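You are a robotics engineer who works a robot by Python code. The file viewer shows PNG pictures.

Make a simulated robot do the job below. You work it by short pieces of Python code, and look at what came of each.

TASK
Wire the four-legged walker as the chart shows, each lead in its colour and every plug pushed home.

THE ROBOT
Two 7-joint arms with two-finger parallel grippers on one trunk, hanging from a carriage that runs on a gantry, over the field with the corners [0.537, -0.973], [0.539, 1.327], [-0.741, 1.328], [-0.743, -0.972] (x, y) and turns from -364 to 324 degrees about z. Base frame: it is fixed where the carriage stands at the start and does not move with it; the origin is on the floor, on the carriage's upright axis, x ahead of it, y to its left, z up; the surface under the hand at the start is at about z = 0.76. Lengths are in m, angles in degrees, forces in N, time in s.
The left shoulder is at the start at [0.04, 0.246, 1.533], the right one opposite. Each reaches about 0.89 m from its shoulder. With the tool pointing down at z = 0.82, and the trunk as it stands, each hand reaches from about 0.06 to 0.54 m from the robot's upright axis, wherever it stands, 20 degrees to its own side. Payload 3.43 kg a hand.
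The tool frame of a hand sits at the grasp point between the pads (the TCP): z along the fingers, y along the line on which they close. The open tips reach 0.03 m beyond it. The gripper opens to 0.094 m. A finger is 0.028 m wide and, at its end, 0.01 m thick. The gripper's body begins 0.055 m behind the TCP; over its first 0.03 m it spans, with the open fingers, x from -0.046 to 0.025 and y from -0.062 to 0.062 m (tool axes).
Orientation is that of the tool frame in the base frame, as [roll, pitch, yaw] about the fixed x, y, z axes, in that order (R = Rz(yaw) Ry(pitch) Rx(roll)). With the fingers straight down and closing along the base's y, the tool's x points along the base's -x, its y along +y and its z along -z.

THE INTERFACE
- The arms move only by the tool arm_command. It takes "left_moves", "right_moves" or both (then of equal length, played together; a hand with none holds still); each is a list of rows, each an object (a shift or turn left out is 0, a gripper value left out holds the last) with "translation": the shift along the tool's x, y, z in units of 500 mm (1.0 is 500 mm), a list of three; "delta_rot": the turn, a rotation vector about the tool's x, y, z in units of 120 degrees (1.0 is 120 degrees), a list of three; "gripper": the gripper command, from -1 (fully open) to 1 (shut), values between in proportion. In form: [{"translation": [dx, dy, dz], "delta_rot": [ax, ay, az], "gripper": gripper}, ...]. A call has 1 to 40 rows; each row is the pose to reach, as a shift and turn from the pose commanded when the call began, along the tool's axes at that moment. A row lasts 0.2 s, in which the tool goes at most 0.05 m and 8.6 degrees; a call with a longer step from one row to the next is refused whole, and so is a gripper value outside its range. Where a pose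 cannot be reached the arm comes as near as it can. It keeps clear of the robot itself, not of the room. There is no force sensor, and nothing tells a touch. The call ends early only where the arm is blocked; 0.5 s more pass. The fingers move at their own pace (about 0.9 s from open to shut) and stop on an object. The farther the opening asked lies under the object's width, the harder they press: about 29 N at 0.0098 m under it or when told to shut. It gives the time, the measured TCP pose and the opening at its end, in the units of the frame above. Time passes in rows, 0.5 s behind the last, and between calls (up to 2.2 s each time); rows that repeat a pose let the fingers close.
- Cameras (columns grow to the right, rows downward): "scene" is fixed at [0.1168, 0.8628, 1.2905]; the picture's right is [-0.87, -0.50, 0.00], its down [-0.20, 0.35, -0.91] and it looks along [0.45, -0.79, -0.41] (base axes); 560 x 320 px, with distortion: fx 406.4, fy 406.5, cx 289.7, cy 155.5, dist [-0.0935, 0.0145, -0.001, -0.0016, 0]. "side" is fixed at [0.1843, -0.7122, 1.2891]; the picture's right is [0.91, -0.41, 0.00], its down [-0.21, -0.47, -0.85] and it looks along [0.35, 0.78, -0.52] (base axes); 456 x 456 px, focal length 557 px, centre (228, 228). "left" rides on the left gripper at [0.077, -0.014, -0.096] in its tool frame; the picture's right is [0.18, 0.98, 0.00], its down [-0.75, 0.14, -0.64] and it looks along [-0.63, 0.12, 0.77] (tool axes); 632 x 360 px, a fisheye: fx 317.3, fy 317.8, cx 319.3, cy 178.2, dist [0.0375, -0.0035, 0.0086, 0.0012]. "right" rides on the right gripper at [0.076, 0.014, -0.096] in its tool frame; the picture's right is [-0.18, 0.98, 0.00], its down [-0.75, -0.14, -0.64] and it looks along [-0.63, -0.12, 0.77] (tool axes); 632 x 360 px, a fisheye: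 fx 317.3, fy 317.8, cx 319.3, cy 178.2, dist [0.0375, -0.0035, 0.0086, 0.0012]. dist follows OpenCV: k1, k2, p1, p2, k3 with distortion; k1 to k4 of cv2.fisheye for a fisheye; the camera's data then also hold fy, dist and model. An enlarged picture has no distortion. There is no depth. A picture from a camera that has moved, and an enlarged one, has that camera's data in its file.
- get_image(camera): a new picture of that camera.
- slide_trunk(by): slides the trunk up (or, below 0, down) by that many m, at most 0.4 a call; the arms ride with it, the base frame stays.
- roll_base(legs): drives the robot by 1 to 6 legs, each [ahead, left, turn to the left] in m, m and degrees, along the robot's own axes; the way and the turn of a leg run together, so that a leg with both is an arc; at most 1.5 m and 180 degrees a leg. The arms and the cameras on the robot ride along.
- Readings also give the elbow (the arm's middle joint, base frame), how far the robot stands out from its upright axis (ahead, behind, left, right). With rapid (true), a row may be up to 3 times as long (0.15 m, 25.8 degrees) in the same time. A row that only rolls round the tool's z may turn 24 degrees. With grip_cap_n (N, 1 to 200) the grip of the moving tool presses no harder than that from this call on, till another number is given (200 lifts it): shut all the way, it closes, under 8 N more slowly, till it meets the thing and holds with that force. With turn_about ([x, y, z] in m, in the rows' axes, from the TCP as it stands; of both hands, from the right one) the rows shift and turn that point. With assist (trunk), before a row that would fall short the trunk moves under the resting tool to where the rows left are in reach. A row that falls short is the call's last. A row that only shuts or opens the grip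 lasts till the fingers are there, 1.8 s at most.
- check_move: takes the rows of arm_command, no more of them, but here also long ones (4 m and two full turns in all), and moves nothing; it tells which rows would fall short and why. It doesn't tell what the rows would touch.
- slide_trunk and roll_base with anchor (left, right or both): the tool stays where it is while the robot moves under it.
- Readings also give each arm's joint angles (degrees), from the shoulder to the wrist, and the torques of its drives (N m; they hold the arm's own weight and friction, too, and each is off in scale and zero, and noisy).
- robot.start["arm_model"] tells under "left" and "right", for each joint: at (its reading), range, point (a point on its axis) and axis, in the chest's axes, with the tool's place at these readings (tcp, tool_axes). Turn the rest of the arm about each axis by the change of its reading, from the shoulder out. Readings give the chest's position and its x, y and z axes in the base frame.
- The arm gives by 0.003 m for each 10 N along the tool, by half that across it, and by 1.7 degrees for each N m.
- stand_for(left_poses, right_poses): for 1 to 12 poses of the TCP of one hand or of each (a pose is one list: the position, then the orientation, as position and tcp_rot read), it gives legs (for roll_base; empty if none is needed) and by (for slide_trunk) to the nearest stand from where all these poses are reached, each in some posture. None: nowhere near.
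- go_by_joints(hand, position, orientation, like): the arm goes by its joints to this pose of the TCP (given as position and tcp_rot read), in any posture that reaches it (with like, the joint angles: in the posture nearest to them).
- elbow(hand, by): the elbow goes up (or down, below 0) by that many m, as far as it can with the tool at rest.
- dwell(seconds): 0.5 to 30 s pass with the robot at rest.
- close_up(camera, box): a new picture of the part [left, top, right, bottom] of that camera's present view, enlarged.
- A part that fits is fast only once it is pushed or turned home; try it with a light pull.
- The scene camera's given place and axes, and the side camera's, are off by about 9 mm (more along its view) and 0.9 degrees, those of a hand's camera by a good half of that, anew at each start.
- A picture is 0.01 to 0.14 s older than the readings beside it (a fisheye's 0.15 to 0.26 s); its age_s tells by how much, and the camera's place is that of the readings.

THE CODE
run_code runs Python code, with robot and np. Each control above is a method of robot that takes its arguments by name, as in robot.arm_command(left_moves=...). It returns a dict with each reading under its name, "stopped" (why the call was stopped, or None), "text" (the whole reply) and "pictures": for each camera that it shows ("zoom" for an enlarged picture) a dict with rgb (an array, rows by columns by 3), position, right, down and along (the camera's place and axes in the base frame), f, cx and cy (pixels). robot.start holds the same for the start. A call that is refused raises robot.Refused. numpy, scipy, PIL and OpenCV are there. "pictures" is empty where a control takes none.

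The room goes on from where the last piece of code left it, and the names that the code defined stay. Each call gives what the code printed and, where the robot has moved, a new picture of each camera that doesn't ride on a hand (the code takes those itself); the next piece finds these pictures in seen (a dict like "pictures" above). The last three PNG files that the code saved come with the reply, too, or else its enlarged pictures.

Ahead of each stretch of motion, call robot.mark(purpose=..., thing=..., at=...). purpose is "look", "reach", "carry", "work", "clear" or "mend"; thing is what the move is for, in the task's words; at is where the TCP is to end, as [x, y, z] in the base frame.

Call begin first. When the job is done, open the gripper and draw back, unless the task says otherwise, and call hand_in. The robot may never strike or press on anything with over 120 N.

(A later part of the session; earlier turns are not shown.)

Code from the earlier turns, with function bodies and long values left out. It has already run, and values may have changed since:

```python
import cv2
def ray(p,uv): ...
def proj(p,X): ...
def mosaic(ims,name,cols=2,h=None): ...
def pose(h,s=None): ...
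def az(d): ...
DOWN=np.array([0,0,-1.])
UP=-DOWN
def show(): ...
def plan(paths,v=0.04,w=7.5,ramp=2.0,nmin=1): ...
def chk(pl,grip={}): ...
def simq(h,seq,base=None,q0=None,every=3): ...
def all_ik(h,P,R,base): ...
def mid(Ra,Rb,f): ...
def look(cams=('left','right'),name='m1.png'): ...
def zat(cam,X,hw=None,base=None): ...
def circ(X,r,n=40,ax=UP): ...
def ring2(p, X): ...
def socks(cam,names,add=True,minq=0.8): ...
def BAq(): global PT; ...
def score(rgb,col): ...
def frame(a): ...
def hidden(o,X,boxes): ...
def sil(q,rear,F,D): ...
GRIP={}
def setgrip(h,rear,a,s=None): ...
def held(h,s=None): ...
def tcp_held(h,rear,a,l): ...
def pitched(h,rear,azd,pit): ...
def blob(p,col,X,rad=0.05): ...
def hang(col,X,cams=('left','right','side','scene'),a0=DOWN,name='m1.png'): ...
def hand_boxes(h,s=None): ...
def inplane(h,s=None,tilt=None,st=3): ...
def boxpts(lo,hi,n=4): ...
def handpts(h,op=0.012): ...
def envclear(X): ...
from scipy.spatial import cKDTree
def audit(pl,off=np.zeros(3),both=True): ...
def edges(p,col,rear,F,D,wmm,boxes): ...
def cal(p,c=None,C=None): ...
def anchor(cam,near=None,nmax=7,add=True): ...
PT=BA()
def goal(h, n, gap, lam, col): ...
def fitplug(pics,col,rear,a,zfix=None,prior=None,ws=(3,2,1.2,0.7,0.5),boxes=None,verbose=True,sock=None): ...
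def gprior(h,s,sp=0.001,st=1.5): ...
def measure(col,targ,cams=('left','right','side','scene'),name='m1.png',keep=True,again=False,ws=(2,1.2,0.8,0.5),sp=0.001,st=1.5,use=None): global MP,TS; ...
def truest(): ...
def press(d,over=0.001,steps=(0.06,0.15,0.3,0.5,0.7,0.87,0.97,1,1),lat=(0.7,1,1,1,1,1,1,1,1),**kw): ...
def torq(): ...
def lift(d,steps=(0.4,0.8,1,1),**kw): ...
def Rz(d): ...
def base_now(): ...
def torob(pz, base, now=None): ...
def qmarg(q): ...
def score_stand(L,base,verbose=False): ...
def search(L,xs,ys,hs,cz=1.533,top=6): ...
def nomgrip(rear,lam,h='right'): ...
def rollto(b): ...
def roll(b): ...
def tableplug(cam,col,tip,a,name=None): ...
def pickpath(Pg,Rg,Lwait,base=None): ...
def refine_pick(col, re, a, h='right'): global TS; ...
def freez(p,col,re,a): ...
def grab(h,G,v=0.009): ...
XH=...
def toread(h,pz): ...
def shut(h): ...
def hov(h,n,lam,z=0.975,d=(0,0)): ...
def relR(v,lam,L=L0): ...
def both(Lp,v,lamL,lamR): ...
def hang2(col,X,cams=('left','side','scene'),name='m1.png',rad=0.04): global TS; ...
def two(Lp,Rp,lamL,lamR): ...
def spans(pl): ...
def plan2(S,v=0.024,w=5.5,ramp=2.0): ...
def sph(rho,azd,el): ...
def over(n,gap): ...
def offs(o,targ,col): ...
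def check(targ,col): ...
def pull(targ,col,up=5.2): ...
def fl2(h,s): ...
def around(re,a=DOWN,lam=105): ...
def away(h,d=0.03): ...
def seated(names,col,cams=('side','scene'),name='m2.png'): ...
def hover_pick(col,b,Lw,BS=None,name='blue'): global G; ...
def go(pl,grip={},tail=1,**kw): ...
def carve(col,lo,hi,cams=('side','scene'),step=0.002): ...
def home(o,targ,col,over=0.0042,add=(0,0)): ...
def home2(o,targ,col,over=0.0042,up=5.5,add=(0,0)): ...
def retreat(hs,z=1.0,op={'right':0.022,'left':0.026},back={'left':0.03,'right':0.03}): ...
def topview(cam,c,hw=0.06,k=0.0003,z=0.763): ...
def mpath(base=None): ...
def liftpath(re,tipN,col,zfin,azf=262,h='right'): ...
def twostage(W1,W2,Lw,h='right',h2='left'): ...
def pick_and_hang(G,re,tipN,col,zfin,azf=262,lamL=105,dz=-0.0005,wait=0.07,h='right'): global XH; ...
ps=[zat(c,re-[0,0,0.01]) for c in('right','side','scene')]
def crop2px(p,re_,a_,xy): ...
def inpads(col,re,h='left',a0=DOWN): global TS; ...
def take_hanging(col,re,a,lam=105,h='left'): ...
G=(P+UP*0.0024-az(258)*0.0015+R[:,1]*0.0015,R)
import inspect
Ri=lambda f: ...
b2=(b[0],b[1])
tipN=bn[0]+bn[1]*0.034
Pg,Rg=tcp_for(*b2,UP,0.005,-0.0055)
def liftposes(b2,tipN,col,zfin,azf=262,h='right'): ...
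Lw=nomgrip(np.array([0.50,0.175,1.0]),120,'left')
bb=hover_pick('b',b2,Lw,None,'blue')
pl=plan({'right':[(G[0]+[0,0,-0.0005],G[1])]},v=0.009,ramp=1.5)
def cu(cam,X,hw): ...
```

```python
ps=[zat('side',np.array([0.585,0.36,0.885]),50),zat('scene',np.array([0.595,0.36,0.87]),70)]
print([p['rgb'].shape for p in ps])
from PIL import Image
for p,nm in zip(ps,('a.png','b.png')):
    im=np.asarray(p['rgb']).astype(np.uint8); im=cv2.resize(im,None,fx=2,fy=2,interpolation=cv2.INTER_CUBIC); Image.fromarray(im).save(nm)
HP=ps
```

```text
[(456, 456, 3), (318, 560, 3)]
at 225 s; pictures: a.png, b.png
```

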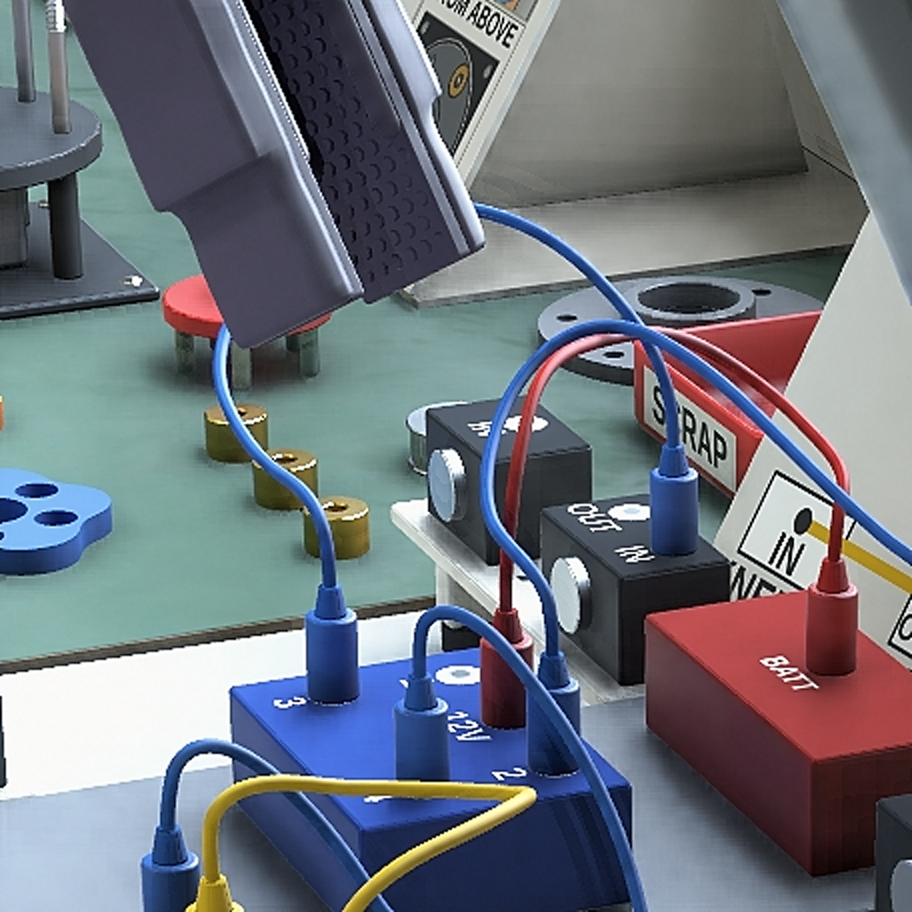

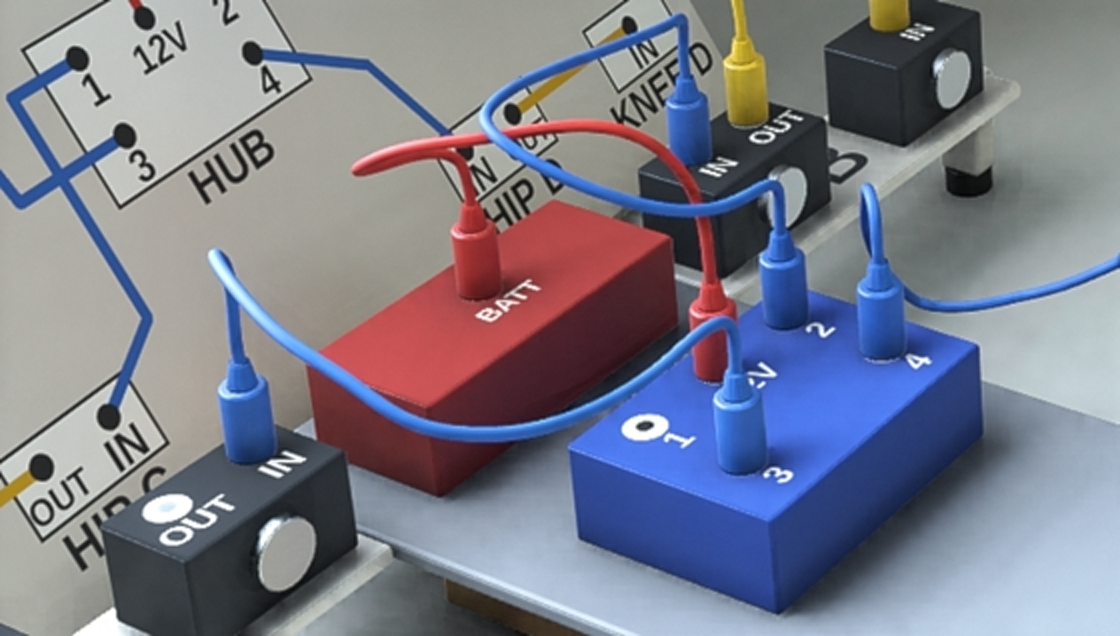

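```python
def rays_(p,uv):
    q=cal(p); uv=np.array(uv,float); d=np.array(q['along'])+np.outer((uv[:,0]-q['cx'])/q['f'],q['right'])+np.outer((uv[:,1]-q['cy'])/q['f'],q['down'])
    return np.array(q['position']),d/np.linalg.norm(d,axis=1)[:,None]
def dens(P,n=200):
    P=np.array(P,float); s=np.r_[0,np.cumsum(np.linalg.norm(np.diff(P,axis=0),axis=1)**0.5)]
    from scipy.interpolate import CubicSpline
    return CubicSpline(s,P)(np.linspace(0,s[-1],n))
def fitcurve(obs,A,B,Lc,init):
    # obs: list of (picture, pixel list); smooth curve from A to B of length Lc passing by all rays
    from scipy.optimize import least_squares
    N=28; R=[rays_(p,uv) for p,uv in obs]
    def f(x):
        X=np.vstack([A,A+[0,0,0.008],x.reshape(-1,3),B+[0,0,0.008],B]); D=dens(X,160); r=[]
        for o,d in R:
            v=D[None]-o; e=v-(v*d[:,None]).sum(2)[...,None]*d[:,None]; r.append(np.linalg.norm(e,axis=2).min(1)/0.001)
        l=np.linalg.norm(np.diff(X[1:-1],axis=0),axis=1); r.append((l-(Lc-0.016)/len(l))/0.001); r.append((np.diff(X,2,axis=0)/0.003).ravel())
        return np.concatenate(r)
    x0=dens(np.vstack([A+[0,0,0.008],init,B+[0,0,0.008]]),N)[1:-1]
    s=least_squares(f,x0.ravel(),max_nfev=60); X=np.vstack([A,A+[0,0,0.008],s.x.reshape(-1,3),B+[0,0,0.008],B]); print('cost',round(s.cost,1)); return X
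h2=lambda L:(np.array(L)-0.5)/2
top=lambda n:PT[n]+[0,0,0.028]
CB={}
CB['H3']=fitcurve([(HP[0],h2([(329,585),(325,535),(305,492),(265,460),(232,420),(220,370),(226,335),(485,210),(550,240),(610,290),(650,345),(670,400)])),
 (HP[1],h2([(735,345),(722,324),(700,335),(660,372),(600,408),(540,428),(480,435),(420,425),(370,398),(310,358),(260,315),(225,275),(215,255),(233,310)]))],top('H3'),top('Ain'),0.264,
 [[0.55,0.38,0.89],[0.56,0.45,0.89],[0.61,0.48,0.89],[0.65,0.45,0.90]])
CB['H2']=fitcurve([(HP[0],h2([(550,620),(530,570),(495,520),(486,470),(500,405),(545,350),(620,325),(700,362),(770,425),(840,500),(905,555)])),
 (HP[1],h2([(780,200),(765,185),(735,202),(680,210),(600,198),(530,165),(487,120),(505,88),(580,55),(660,25),(682,25),(685,60)]))],top('H2'),top('Bin'),0.264,
 [[0.58,0.32,0.89],[0.61,0.36,0.90],[0.655,0.33,0.91],[0.66,0.26,0.90]])
CB['r']=fitcurve([(HP[0],h2([(506,580),(512,490),(528,400),(560,350),(620,335),(700,340),(770,385),(820,440),(840,490),(836,540)])),
 (HP[1],h2([(709,260),(700,200),(670,155),(620,130),(560,126),(480,138),(400,148),(357,168),(400,160),(450,152),(466,180)]))],top('12V'),top('BATT'),0.214,
 [[0.585,0.33,0.91],[0.62,0.36,0.92],[0.655,0.37,0.91],[0.66,0.33,0.89]])
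for k,v in CB.items(): print(k,v[::2].round(3).tolist())
```

```text
cost 9.9
cost 13.0
cost 10.0
H3 [[0.549, 0.352, 0.863], [0.548, 0.357, 0.879], [0.546, 0.375, 0.883], [0.543, 0.393, 0.883], [0.546, 0.412, 0.886], [0.55, 0.43, 0.89], [0.559, 0.445, 0.897], [0.571, 0.453, 0.908], [0.587, 0.456, 0.917], [0.605, 0.452, 0.921], [0.621, 0.443, 0.919], [0.635, 0.433, 0.913], [0.646, 0.422, 0.903], [0.655, 0.414, 0.889], [0.661, 0.41, 0.871]]
H2 [[0.581, 0.292, 0.863], [0.579, 0.296, 0.879], [0.576, 0.313, 0.885], [0.58, 0.33, 0.889], [0.587, 0.346, 0.897], [0.6, 0.356, 0.906], [0.616, 0.356, 0.914], [0.631, 0.345, 0.913], [0.64, 0.33, 0.907], [0.643, 0.312, 0.902], [0.646, 0.294, 0.9], [0.644, 0.275, 0.896], [0.647, 0.257, 0.893], [0.653, 0.241, 0.885], [0.661, 0.234, 0.871]]
r [[0.581, 0.322, 0.863], [0.581, 0.321, 0.879], [0.584, 0.323, 0.894], [0.59, 0.33, 0.906], [0.599, 0.339, 0.912], [0.609, 0.349, 0.914], [0.62, 0.359, 0.913], [0.63, 0.369, 0.907], [0.642, 0.376, 0.904], [0.656, 0.374, 0.9], [0.664, 0.364, 0.894], [0.663, 0.35, 0.889], [0.664, 0.336, 0.891], [0.665, 0.324, 0.885], [0.664, 0.322, 0.871]]
at 225 s; pictures: none, as the robot has not moved
```

```python
ps=[zat('side',np.array([0.50,0.17,0.875]),45),zat('scene',np.array([0.50,0.17,0.875]),47)]
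for p,nm in zip(ps,('a.png','b.png')):
    im=np.asarray(p['rgb']).astype(np.uint8); im=cv2.resize(im,None,fx=2,fy=2,interpolation=cv2.INTER_CUBIC); Image.fromarray(im).save(nm)
HD=ps
def cabclear(h,pz,op=0.012):
    out={}
    for k,v in handpts(h,op).items():
        t=cKDTree(pz[0]+v@pz[1].T)
        for n,c in CB.items():
            d=t.query(dens(c,120))[0].min()
            if d<0.025: out[k+'-'+n]=int(d*1000)
    return out
for lam in(70,78,85,92):
    print(lam,[cabclear('left',nomgrip(over('H1',g)+az(lam)*o_,lam,'left')) for g,o_ in((-0.014,0),(0.005,0),(0.03,0.015),(0.06,0.03))], round(envclear((lambda pz:pz[0]+handpts('left',0.019)['f']@pz[1].T)(nomgrip(over('H1',-0.004),lam,'left'))).min()*1000,1))
```

```text
70 [{'f-H3': 17, 'f-H2': 9, 'f-r': 17, 'b-H3': 14, 'b-H2': 19, 'b-r': 15, 'w-H3': 4, 'c-H3': 11}, {'f-H3': 13, 'f-H2': 0, 'f-r': 13, 'w-H3': 19, 'c-H3': 9}, {'f-H3': 22, 'f-H2': 5, 'f-r': 13}, {'f-H2': 16, 'f-r': 18}] 3.3
78 [{'f-H3': 16, 'f-H2': 12, 'f-r': 21, 'b-H3': 17, 'b-H2': 22, 'b-r': 15, 'w-H3': 1, 'c-H3': 9}, {'f-H3': 14, 'f-H2': 2, 'f-r': 15, 'w-H3': 19, 'c-H3': 9}, {'f-H3': 21, 'f-H2': 7, 'f-r': 16}, {'f-H2': 18, 'f-r': 21}] 3.8
85 [{'f-H3': 15, 'f-H2': 15, 'f-r': 23, 'b-H3': 9, 'b-H2': 24, 'b-r': 20, 'w-H3': 3, 'c-H3': 6}, {'f-H3': 14, 'f-H2': 5, 'f-r': 17, 'b-H3': 22, 'w-H3': 18, 'c-H3': 9}, {'f-H3': 19, 'f-H2': 7, 'f-r': 18}, {'f-H2': 20, 'f-r': 24}] 5.2
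92 [{'f-H3': 15, 'f-H2': 17, 'f-r': 23, 'b-H3': 5, 'b-r': 24, 'w-H3': 5, 'c-H3': 7}, {'f-H3': 15, 'f-H2': 7, 'f-r': 19, 'b-H3': 16, 'w-H3': 20, 'c-H3': 12}, {'f-H3': 16, 'f-H2': 8, 'f-r': 21}, {'f-H2': 22}] 5.4
at 225 s; pictures: a.png, b.png
```

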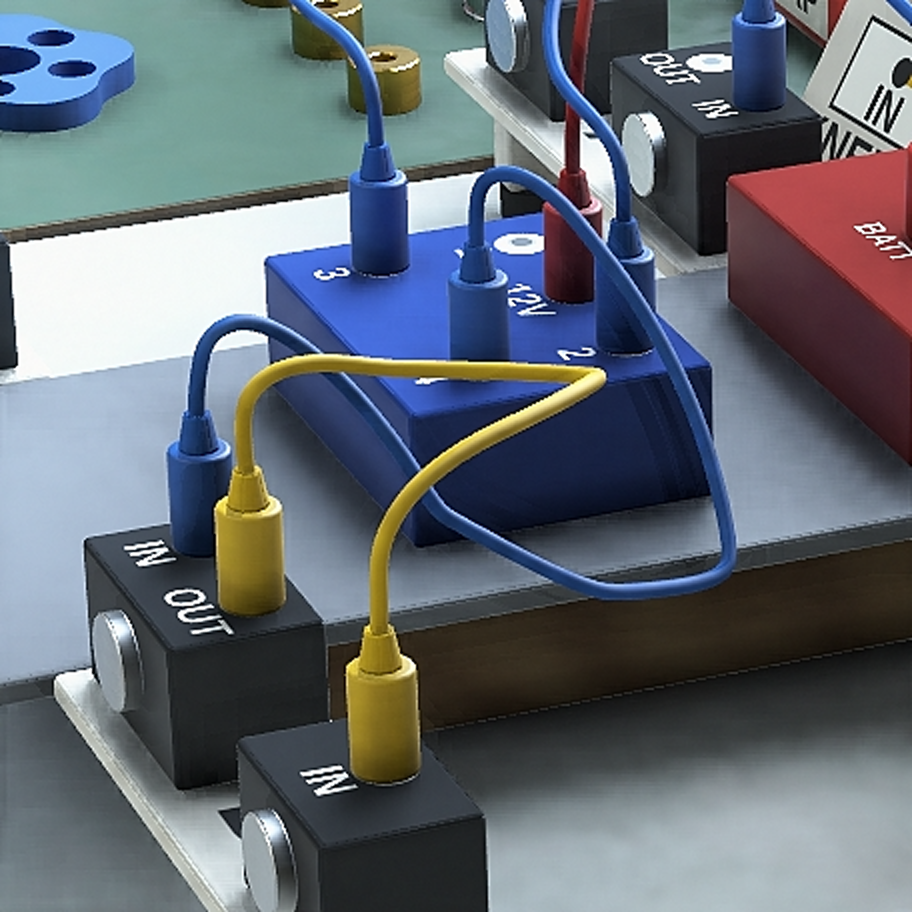

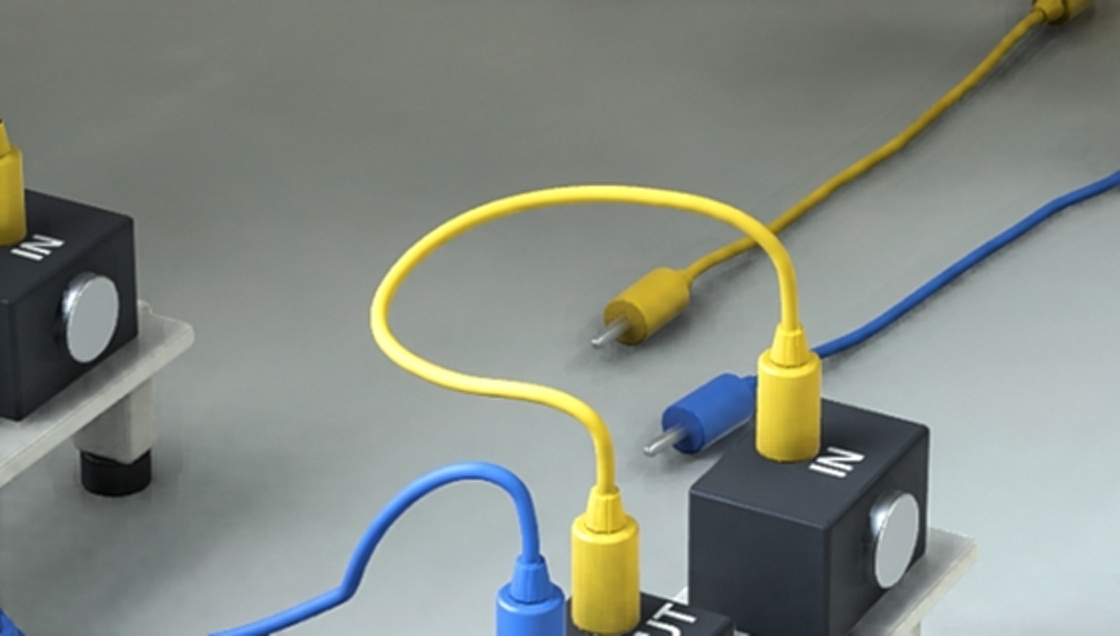

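```python
CB['D']=fitcurve([(HD[0],h2([(243,450),(250,395),(300,363),(400,368),(520,374),(600,378),(540,410),(450,460),(390,520),(378,600)])),
 (HD[1],h2([(605,470),(590,415),(540,393),(460,383),(395,350),(380,310),(420,250),(500,207),(600,194),(700,205),(765,240),(790,300)]))],top('Dout'),top('DK'),0.184,
 [[0.48,0.205,0.885],[0.52,0.19,0.89],[0.52,0.15,0.90],[0.48,0.135,0.89]])
print(CB['D'][::3].round(3).tolist())
XHp=np.array([0.5515,0.032,1.115-0.227])
print(cabclear('left',nomgrip(XHp,105,'left'),0.026),cabclear('left',nomgrip(XHp+[0,0,0.015]+az(105)*0.07,105,'left'),0.026))
ok=pick_and_hang(G,bb[0],tipN,'b',1.115,azf=262,lamL=105); print(ok); show()
if ok: re,a,r1,a1=hang2('b',XH-[0,0,0.009])
```

```text
cost 7.9
[[0.47, 0.206, 0.863], [0.478, 0.207, 0.88], [0.497, 0.208, 0.879], [0.513, 0.201, 0.872], [0.527, 0.189, 0.872], [0.529, 0.175, 0.882], [0.516, 0.165, 0.891], [0.501, 0.153, 0.893], [0.487, 0.14, 0.889], [0.472, 0.133, 0.878]]
{} {}
right miss mm [ 1.  -1.7 -1. ] deg [-0.15  0.2  -0.22] open 0.0108
env mm {'lf': 45, 'lb': 89, 'lw': 105, 'lc': 72, 'rf': 4, 'rb': 19, 'rw': 36, 'rc': 124} hands 96 span 
right miss mm [-2.3  0.6  1.3] deg [-0.21 -0.06 -0.35] open 0.0108
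left miss mm [0.1 0.3 0.5] deg [-0.28  0.28  0.3 ] open 0.0261
True
left [0.5292 0.116  0.9173] [-179.6, 30.2, 105.5] open 0.0261 q [35.9, 24.1, -93.3, 85.5, -27.1, -23.8, 39.2]
right [ 0.5415 -0.0222  1.1303] [-179.9, 29.8, -98.3] open 0.0108 q [5.4, 56.4, -30.6, 131.2, -66.4, -25.7, 53.8]
t 232.9 base [0.224, 0.1047, 8.1] chest [0.2199, 0.1029, 1.5335]
left no rings
blob [0.5461 0.0294 0.8783] [0.5 0.5]
fit b rear [0.546  0.0298 0.8897] a [ 0.0309  0.0542 -0.9981] n [77, 68, 7] medres 0.44 sd [0.02 0.06 0.04] [0.2 0.6]
fit b rear [0.5458 0.0308 0.8901] a [ 0.039   0.025  -0.9989] n [76] medres 0.17 sd [0.13 0.44 0.2 ] [0.2 1. ]
at 233 s; pictures: scene, side, m1.png
```

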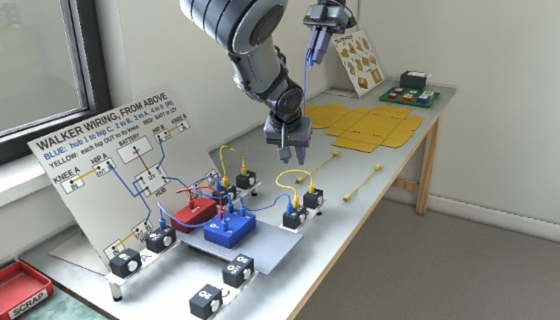

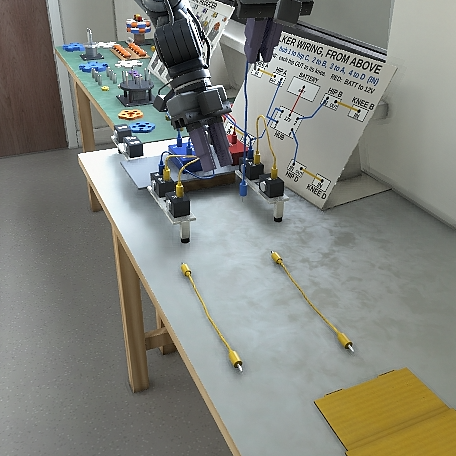

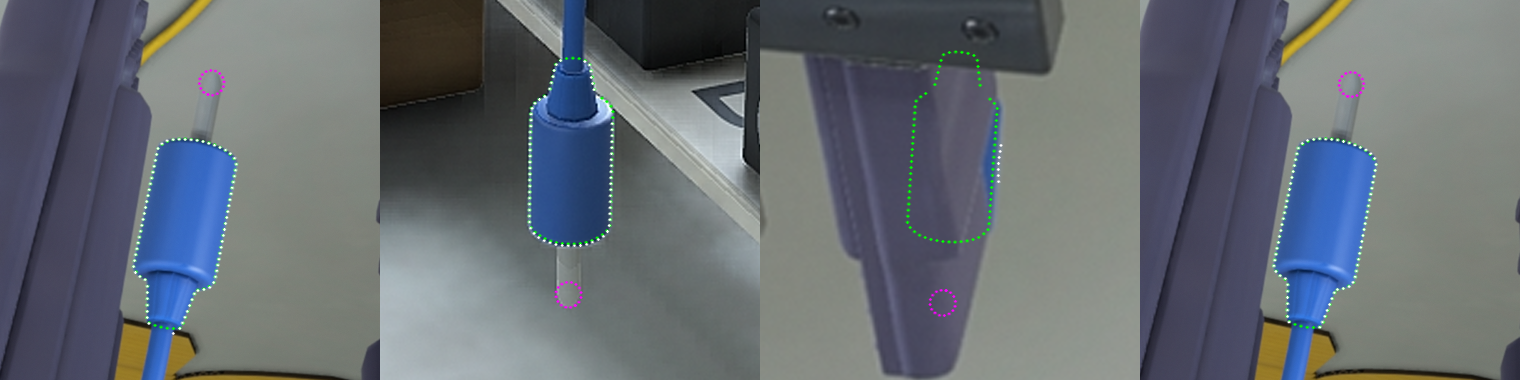

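```python
ok=take_hanging('b',(re+r1)/2,(a+a1)/np.linalg.norm(a+a1),105); print(ok); show(); print(held('left'),held('right'),GRIP)
```

```text
left miss mm [-0.   0.5 -0.4] deg [ 0.   -0.41  0.1 ] open 0.0261
fit b rear [0.5448 0.0268 0.8875] a [ 0.0255  0.0838 -0.9962] n [68, 47, 24] medres 1.19 sd [0.03 0.08 0.07] [0.2 0.7]
left grip [-10.6    0.24  24.88] tilt 32.7 -0.1
front corner 17.2 depth 5.2
False
left [0.5411 0.048  0.9035] [176.6, 28.6, 103.4] open 0.0261 q [35.2, 12.3, -94.7, 75.6, -24.8, -28.2, 38.0]
right [ 0.5414 -0.022   1.13  ] [-179.9, 29.9, -98.3] open 0.0108 q [5.2, 56.3, -30.7, 131.1, -66.2, -25.7, 53.6]
t 234.8 base [0.224, 0.1047, 8.1] chest [0.2198, 0.1021, 1.5335]
(array([0.5477, 0.0278, 0.8868]), array([ 0.0297,  0.0811, -0.9963])) (array([ 0.5445, -0.001 ,  1.1159]), array([ 0.0012, -0.002 , -1.    ])) {'right': (array([-0.0114,  0.    ,  0.0228]), array([0.5  , 0.   , 0.866])), 'left': (array([-0.0106,  0.0002,  0.0249]), array([ 0.5401, -0.0022,  0.8416]))}
at 235 s; pictures: scene, side, m1.png
```

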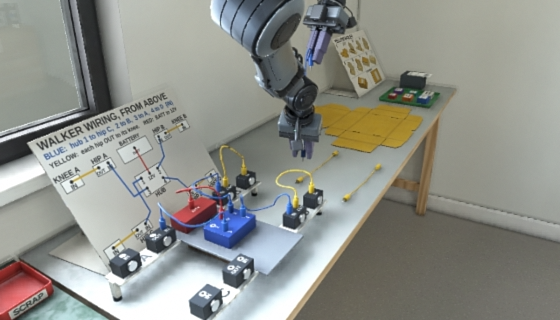

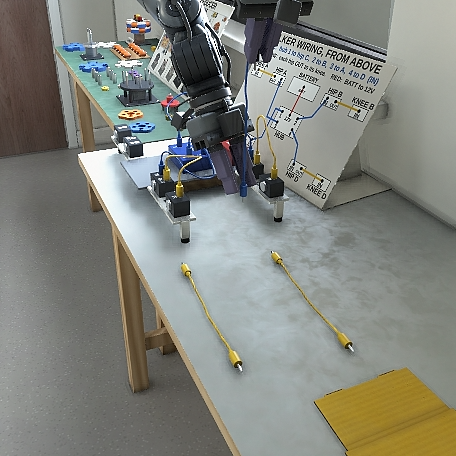

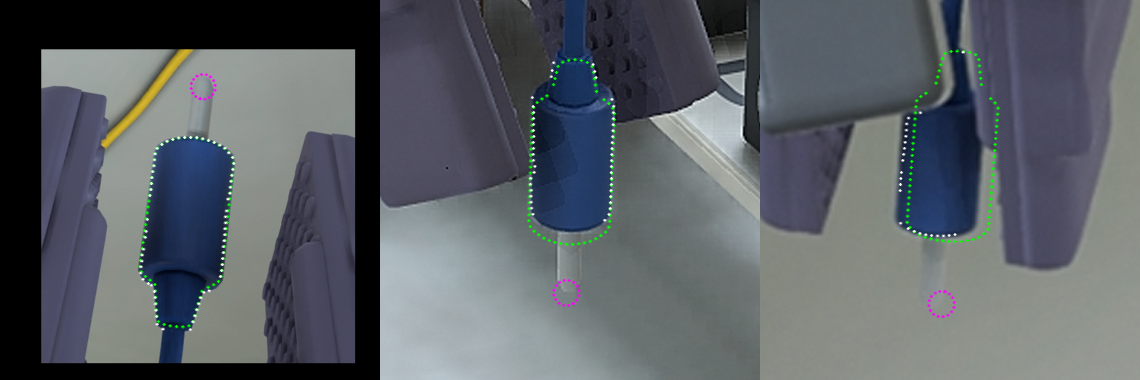

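```python
look(('left','side','scene'),None); TS=truest(); X=held('left',TS)[0]
ps=[zat(c,X+[0,0,-0.01]) for c in('left','side','scene')]
bx=hand_boxes('left',TS)+hand_boxes('right',TS)
r1,a1,ims1,_=fitplug(ps[:1],'b',X,held('left',TS)[1],ws=(3,2,1,0.6),boxes=bx,prior=lambda re,a:a[:2]/0.05)
r2,a2,ims2,_=fitplug(ps[1:],'b',X+[0,0,0.001],DOWN,ws=(4,3,2,1,0.6),boxes=bx,prior=lambda re,a:a[:2]/0.05)
Pt,Rt=pose('left',TS)
for r_,a_ in((r1,a1),(r2,a2)):
    g=Rt.T@(r_-Pt); ga=Rt.T@a_; print((g*1000).round(1),np.degrees(np.arctan2(ga[0],ga[2])).round(1),'front',round((np.array([0.0137,0,0.0297])-g)@ga*1000,1),'depth',round((g-[-0.0137,0,0.0297])@np.array([ga[2],0,-ga[0]])*1000,1))
# finger outlines from the model, drawn over the fixed cameras' close-ups
out=[]
for p in ps[1:]:
    im=np.asarray(p['rgb']).astype(np.uint8).copy(); q=cal(p)
    for sy in(-0.013,0.013):
        c=np.array([[-0.0137,sy,0.0],[-0.0137,sy,0.0297],[0.0137,sy,0.0297],[0.0137,sy,0.0]])
        uv=np.array([proj(q,Pt+Rt@v) for v in c]); cv2.polylines(im,[np.round(uv*16).astype(np.int32)],False,(255,255,0),1,cv2.LINE_AA,4)
    out.append(im)
mosaic(ims1+ims2+out,'m1.png',cols=3)
```

```text
fit b rear [0.5452 0.0259 0.8869] a [ 0.0229  0.0831 -0.9963] n [59] medres 0.57 sd [0.21 0.53 0.36] [0.5 1.8]
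fit b rear [0.5456 0.0286 0.8889] a [ 0.0298  0.0549 -0.998 ] n [73, 46] medres 0.62 sd [0.06 0.11 0.08] [0.6 0.9]
[-11.1   0.3  25.9] 32.7 front 16.6 depth 4.2
[-9.9  1.5 23. ] 31.0 front 17.9 depth 6.7
at 235 s; pictures: m1.png
```

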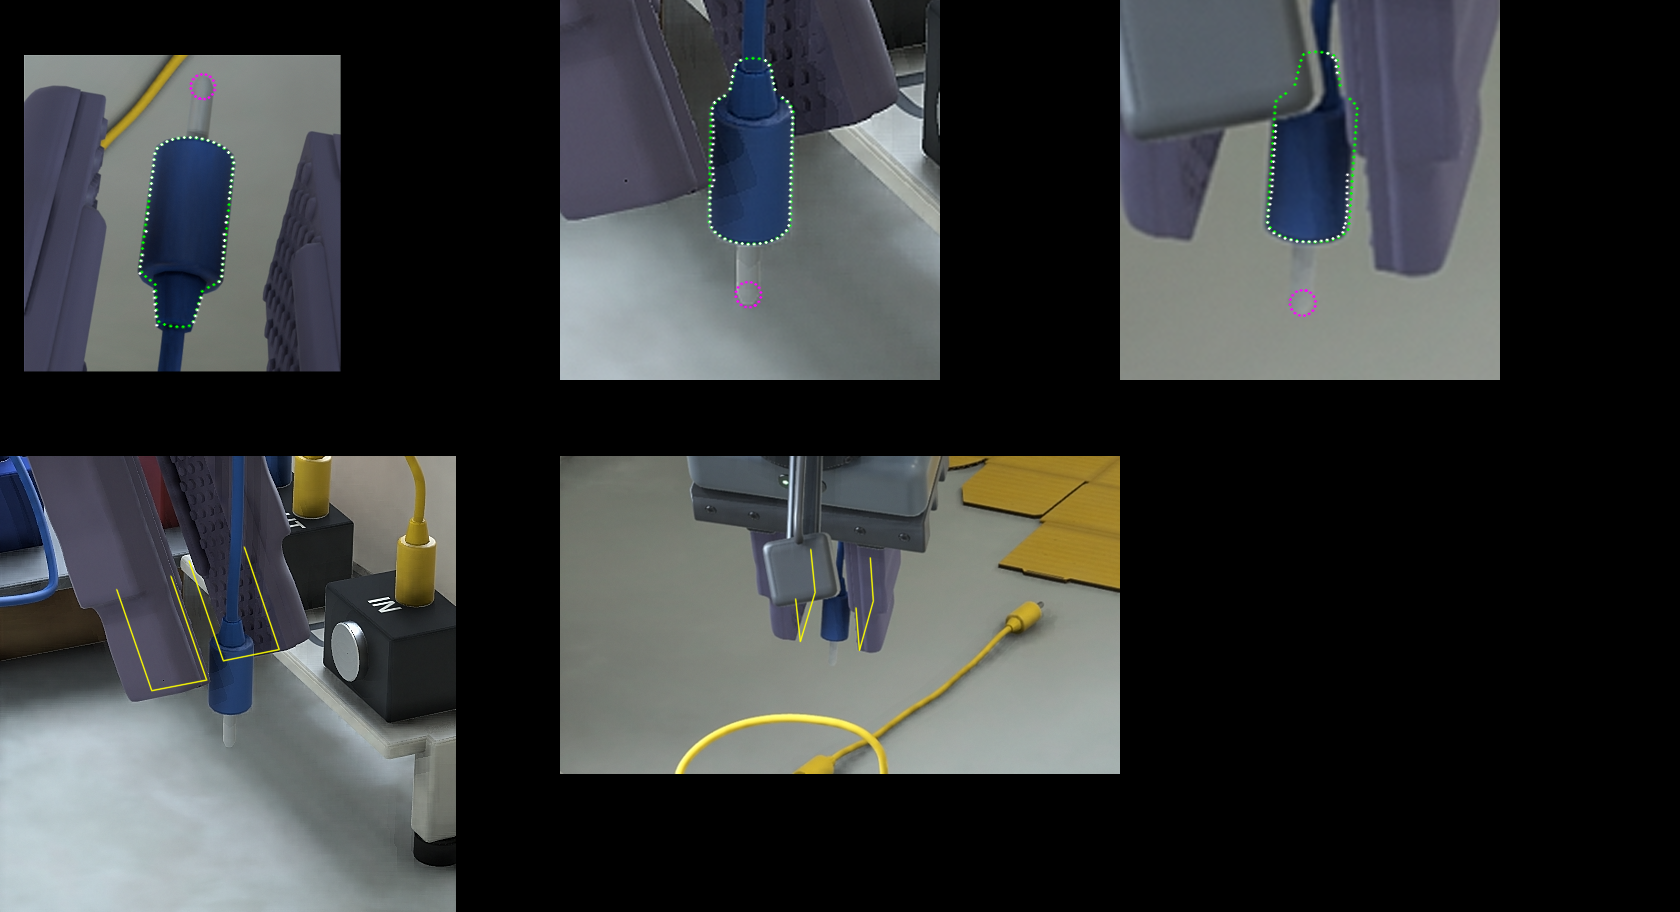

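```python
P,R=pose('left')
go(plan({'left':[(P-az(105)*0.004-UP*0.0008,R)]},v=0.01,ramp=1.5),tail=0)
def padcheck(col,h='left',X=None):
    global TS
    look((h,'side','scene'),None); TS=truest(); X=held(h,TS)[0] if X is None else X
    p=zat(h,X+[0,0,-0.01]); bx=hand_boxes('left',TS)+hand_boxes('right',TS); a0=held(h,TS)[1]
    u=blob(p,col,X-[0,0,0.01],0.02)
    if u is not None:
        o_,d_=ray(cal(p),u); X=o_+d_*((X-[0,0,0.009]-o_)@d_)+[0,0,0.009]
    r_,a_,ims,_=fitplug([p],col,X,a0,ws=(4,3,2,1,0.6),boxes=bx,prior=lambda re,a:(a-a0)[:2]/0.03)
    Pt,Rt=pose(h,TS); g=Rt.T@(r_-Pt); ga=Rt.T@a_; fc=(np.array([0.0137,0,0.0297])-g)@ga; hc=(g-[-0.0137,0,0.0297])@np.array([ga[2],0,-ga[0]])
    print((g*1000).round(1),np.degrees(np.arctan2(ga[0],ga[2])).round(1),'front',round(fc*1000,1),'depth',round(hc*1000,1))
    mosaic(ims+[zat('side',r_-[0,0,0.01])],'m1.png'); return g,ga,fc,hc
g,ga,fc,hc=padcheck('b','left',r1)
if 0.015<fc<0.0196 and 0.0055<hc<0.0125 and abs(g[1])<0.005:
    shut('left'); GRIP['left']=(g*[1,0,1],ga*[1,0,1]/np.linalg.norm(ga*[1,0,1])); show()
```

```text
left miss mm [ 0.6 -0.9  0.1] deg [0. 0. 0.] open 0.0261
fit b rear [0.5464 0.0237 0.8864] a [ 0.0165  0.0971 -0.9951] n [57] medres 0.57 sd [0.21 0.54 0.37] [0.4 1.4]
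[-8.6  0.1 23.2] 33.7 front 17.7 depth 7.9
left miss mm [-0.1  0.2 -0.1] deg [0. 0. 0.] open 0.0109
left [0.5426 0.0434 0.9027] [176.6, 28.6, 103.4] open 0.0109 q [35.1, 11.6, -94.6, 74.8, -24.8, -28.2, 37.9]
right [ 0.5414 -0.022   1.13  ] [-179.9, 29.9, -98.3] open 0.0108 q [5.2, 56.3, -30.7, 131.1, -66.2, -25.7, 53.6]
t 236.4 base [0.224, 0.1047, 8.1] chest [0.2198, 0.1021, 1.5335]
at 236 s; pictures: scene, side, m1.png
```

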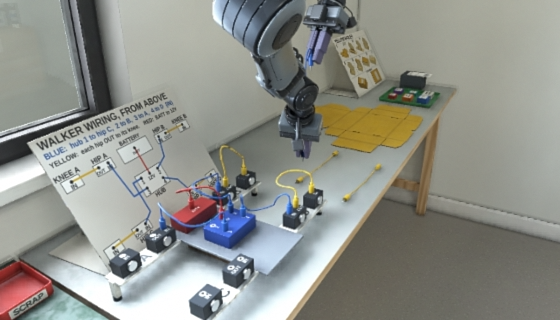

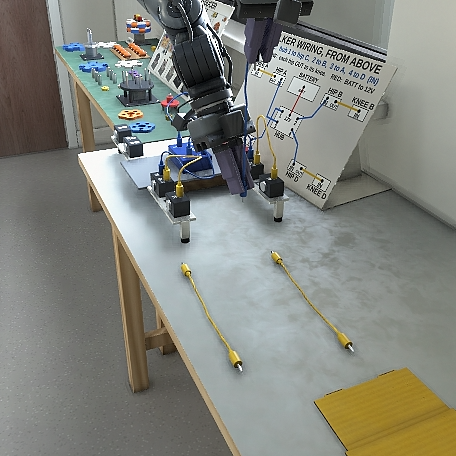

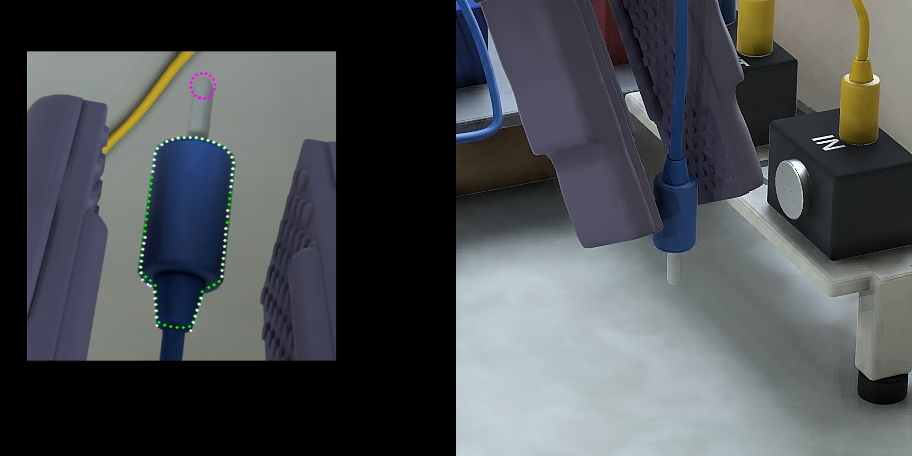

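```python
for lamR in (178,190,205):
    E=[two(over('H1',0.11)+az(84)*0.045,over('Cin',0.11),84,lamR),two(over('H1',0.006),over('Cin',0.006),84,lamR),two(over('H1',-0.018),over('Cin',-0.018),84,lamR)]
    L=[(h,e[k]) for e in E for k,h in enumerate(('left','right'))]
    print(lamR); _=search(L,[0.2,0.25,0.3],[0.42,0.48,0.54],[-5,-15,-25],top=7)
```

```text
178
[(30, 0.25, 0.54, -25), (29, 0.2, 0.54, -25), (27, 0.3, 0.54, -25), (25, 0.25, 0.48, -25), (24, 0.2, 0.48, -15), (23, 0.3, 0.54, -15), (23, 0.3, 0.48, -25)]
190
[(31, 0.25, 0.48, -15), (31, 0.25, 0.48, -25), (30, 0.3, 0.48, -25), (29, 0.3, 0.48, -15), (29, 0.2, 0.54, -25), (28, 0.25, 0.54, -25), (28, 0.2, 0.48, -15)]
205
[(31, 0.3, 0.42, -15), (30, 0.3, 0.42, -5), (30, 0.25, 0.48, -25), (30, 0.25, 0.42, -5), (30, 0.25, 0.42, -15), (30, 0.2, 0.48, -25), (29, 0.3, 0.42, -25)]
at 236 s; pictures: none, as the robot has not moved
```

```python
BS=[0.25,0.46,1.533,-13]; lamR=194
F=two(over('H1',0.112)+az(84)*0.04,over('Cin',0.10)+[-0.012,0.01,0],84,lamR)
Fp=tuple(torob(f,BS) for f in F)
Lf=Fp[0][0]+Fp[0][1]@GRIP['left'][0]; Rf=Fp[1][0]+Fp[1][1]@GRIP['right'][0]; L0=held('left')[0]; print(Lf,Rf,np.degrees(np.arctan2(*(Rf-Lf)[1::-1])))
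Li=lambda f,z:np.r_[(L0+(Lf-L0)*f)[:2],z]
def st_(L,rho,azd,el,lL,lR): return two(L,L+sph(rho,azd,el),lL,lR)
S=[st_(Li(0.25,0.925),0.215,270,62,104,261),st_(Li(0.58,0.958),0.21,263,35,104,254),st_(Li(0.83,0.975),0.19,246,11,105,240),st_(Li(0.95,0.98),0.155,218,1,105,225),Fp]
pl=plan2(S); spans(pl); audit(pl); chk(pl)
qL=simq('left',pl['left']); qR=simq('right',pl['right'])
E=[F,two(over('H1',0.05)+az(84)*0.03,over('Cin',0.05),84,lamR),two(over('H1',0.02)+az(84)*0.01,over('Cin',0.02),84,lamR),two(over('H1',0.006),over('Cin',0.006),84,lamR)]
simq('left',[e[0] for e in E],BS,qL,1); simq('right',[e[1] for e in E],BS,qR,1)
print([cabclear('left',e[0]) for e in E])
```

```text
[0.5568 0.1587 0.9818] [0.4289 0.1396 0.9698] -171.52184096905947
[[-0.002, -0.036, 0.225], [0.0, -0.097, 0.192], [-0.014, -0.158, 0.138], [-0.04, -0.18, 0.085], [-0.067, -0.175, 0.046], [-0.094, -0.154, 0.023], [-0.114, -0.121, 0.01], [-0.124, -0.082, -0.001], [-0.128, -0.041, -0.009], [-0.128, -0.019, -0.012]]
env mm {'lf': 87, 'lb': 90, 'lw': 94, 'lc': 67, 'rf': 97, 'rb': 180, 'rw': 211, 'rc': 210} hands 71 span (129, 227)
19 rows: every row is in reach
0 [ 34.  13. -91.  76. -26. -29.  36.] 36 0.0
3 [ 34.  24. -85.  88. -32. -24.  36.] 47 0.0
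6 [ 36.  31. -84.  96. -35. -24.  39.] 48 0.0
9 [ 37.  35. -84.  99. -35. -23.  40.] 45 0.0
12 [ 37.  36. -84. 100. -35. -22.  41.] 44 0.0
15 [ 38.  37. -84. 100. -35. -21.  41.] 44 0.0
18 [ 38.  38. -85. 101. -35. -21.  41.] 43 0.0
0 [ 13.  63. -42. 132. -58. -23.  55.] 12 0.0
3 [ 17.  76. -53. 131. -44. -17.  51.] 13 0.0
6 [  8.  76. -61. 130. -23. -25.  46.] 14 0.0
9 [  0.  67. -68. 127.  -4. -36.  38.] 17 0.0
12 [ -5.  53. -75. 125.  18. -47.  26.] 19 0.0
15 [ -7.  36. -79. 117.  40. -53.  12.] 27 0.0
18 [ -9.  25. -79. 110.  51. -53.   3.] 33 0.0
0 [ 38.  38. -85. 101. -35. -21.  41.] 43 0.0
1 [ 35.  32. -86.  88. -29. -17.  34.] 55 0.0
2 [ 33.  26. -87.  80. -28. -15.  31.] 49 0.0
3 [ 32.  24. -86.  76. -27. -15.  29.] 47 0.0
0 [ -9.  24. -78. 110.  50. -53.   3.] 34 0.0
1 [ -8.  25. -75. 101.  38. -48.  15.] 43 0.0
2 [ -7.  23. -75.  95.  34. -45.  19.] 46 0.0
3 [ -6.  23. -76.  92.  33. -43.  22.] 46 0.0
[{}, {'f-H2': 17, 'f-r': 23}, {'f-H3': 16, 'f-H2': 7, 'f-r': 19, 'b-H3': 23}, {'f-H3': 14, 'f-H2': 8, 'f-r': 19, 'b-H3': 19, 'w-H3': 15, 'c-H3': 10}]
at 236 s; pictures: scene, side
```

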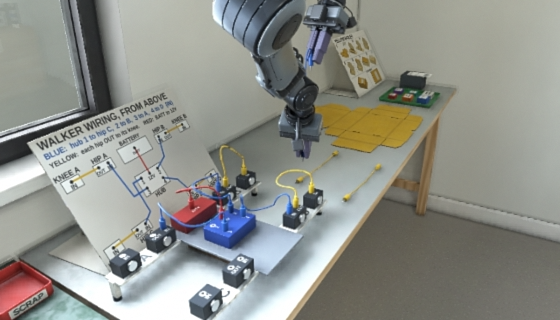

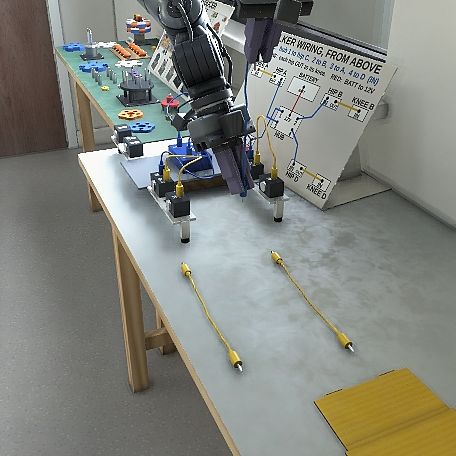

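```python
robot.mark(purpose='carry',thing='blue lead to hub 1 and hip C IN',at=E[-1][0][0].tolist())
print(go(pl,tail=0)); show(); torq()
look(('side','scene','left','right'),'a.png')
```

```text
left miss mm [ 1.3 -0.4 -0.3] deg [-0.15  0.22 -0.39] open 0.0109
right miss mm [ 1.1 -1.4 -0.5] deg [0.41 0.17 0.33] open 0.0108
True
left [0.5529 0.1776 0.9961] [-179.7, 33.8, 104.9] open 0.0109 q [40.7, 37.7, -88.0, 100.4, -33.8, -19.9, 42.5]
right [0.4126 0.126  0.9833] [179.5, 30.1, -144.8] open 0.0108 q [-29.1, 14.7, -55.3, 111.4, 40.2, -45.0, -14.4]
t 240.7 base [0.224, 0.1047, 8.1] chest [0.2198, 0.102, 1.5334]
left [12.68, 1.08, 7.95, 5.96, 0.75, 0.49, -0.03]
right [-1.69, -4.06, -1.97, 8.54, -0.25, 0.6, 0.06]
at 241 s; pictures: scene, side, a.png
```

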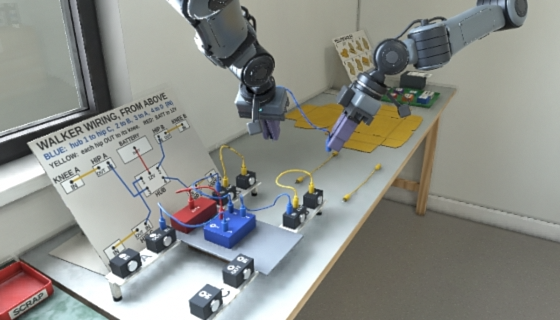

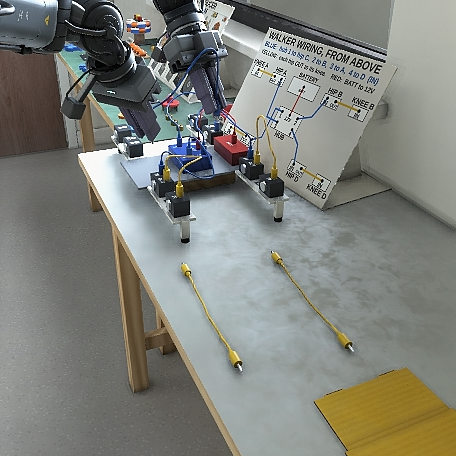

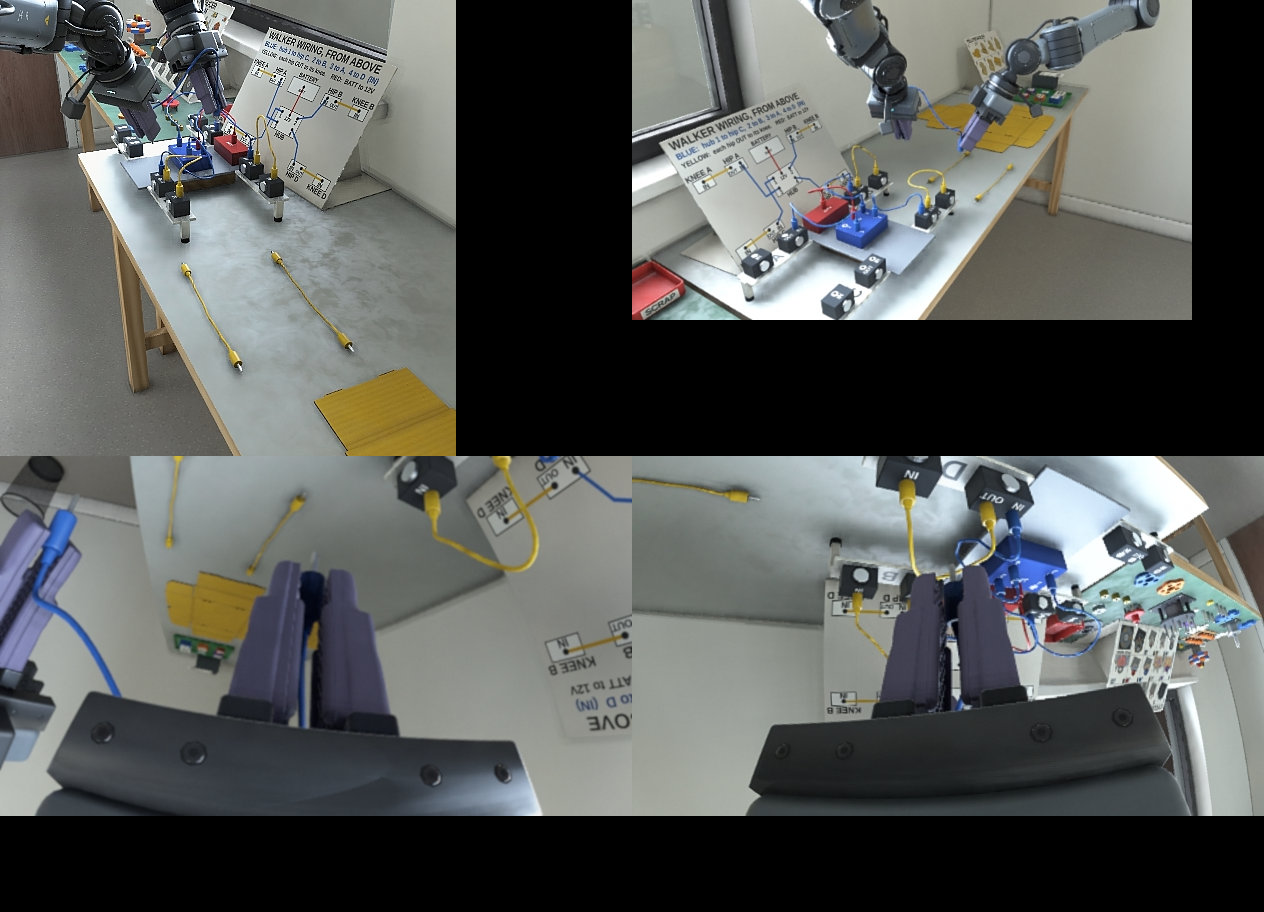

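```python
X=held('left')[0]+[-0.03,0,0.06]
ps=[zat('side',X,60),zat('scene',X,70)]
for p,nm in zip(ps,('a.png','b.png')):
    im=np.asarray(p['rgb']).astype(np.uint8); im=(255*(im/255.)**0.7).astype(np.uint8); im=cv2.resize(im,None,fx=2,fy=2,interpolation=cv2.INTER_CUBIC); Image.fromarray(im).save(nm)
HC_=ps
```

```text
at 241 s; pictures: a.png, b.png
```

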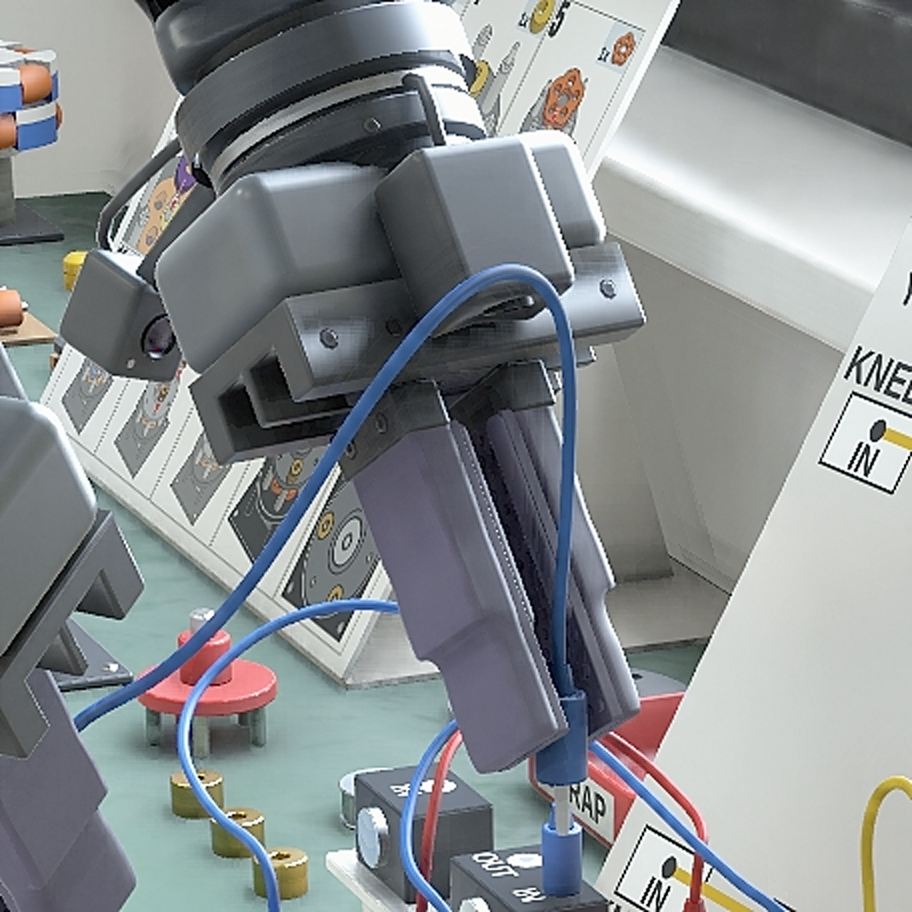

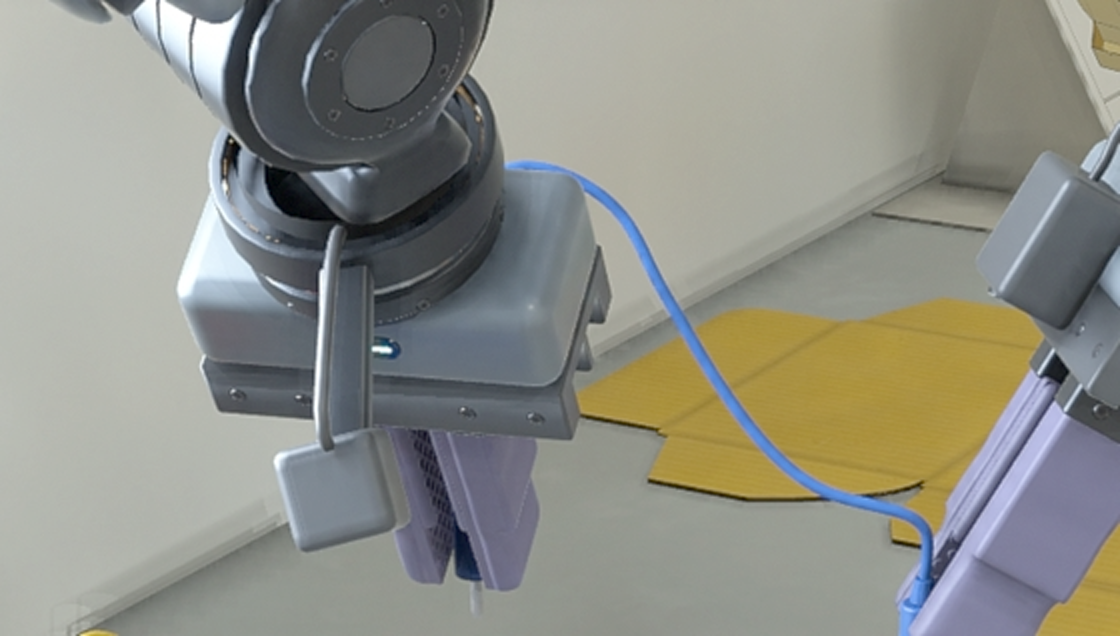

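```python
roll(BS); print(held('left'),held('right'))
pl=plan2(E[1:],v=0.02); audit(pl); chk(pl); print([cabclear('left',p) for p in pl['left']])
look(('side','scene','left','right'),'a.png')
```

```text
rolled [  0.25    0.458   1.534 -12.868]
(array([0.5838, 0.391 , 0.9811]), array([-0.0029,  0.0005, -1.    ])) (array([0.4578, 0.4182, 0.9714]), array([ 0.0032,  0.0086, -0.9999]))
env mm {'lf': 9, 'lb': 58, 'lw': 82, 'lc': 74, 'rf': 21, 'rb': 99, 'rw': 130, 'rc': 127} hands 49 span (116, 127)
8 rows: every row is in reach
[{}, {}, {}, {'f-H2': 20, 'f-r': 24}, {'f-H3': 24, 'f-H2': 9, 'f-r': 20}, {'f-H3': 17, 'f-H2': 8, 'f-r': 19, 'b-H3': 23}, {'f-H3': 15, 'f-H2': 9, 'f-r': 20, 'b-H3': 21, 'w-H3': 19, 'c-H3': 15}, {'f-H3': 14, 'f-H2': 8, 'f-r': 19, 'b-H3': 19, 'w-H3': 15, 'c-H3': 10}]
at 243 s; pictures: scene, side, a.png
```

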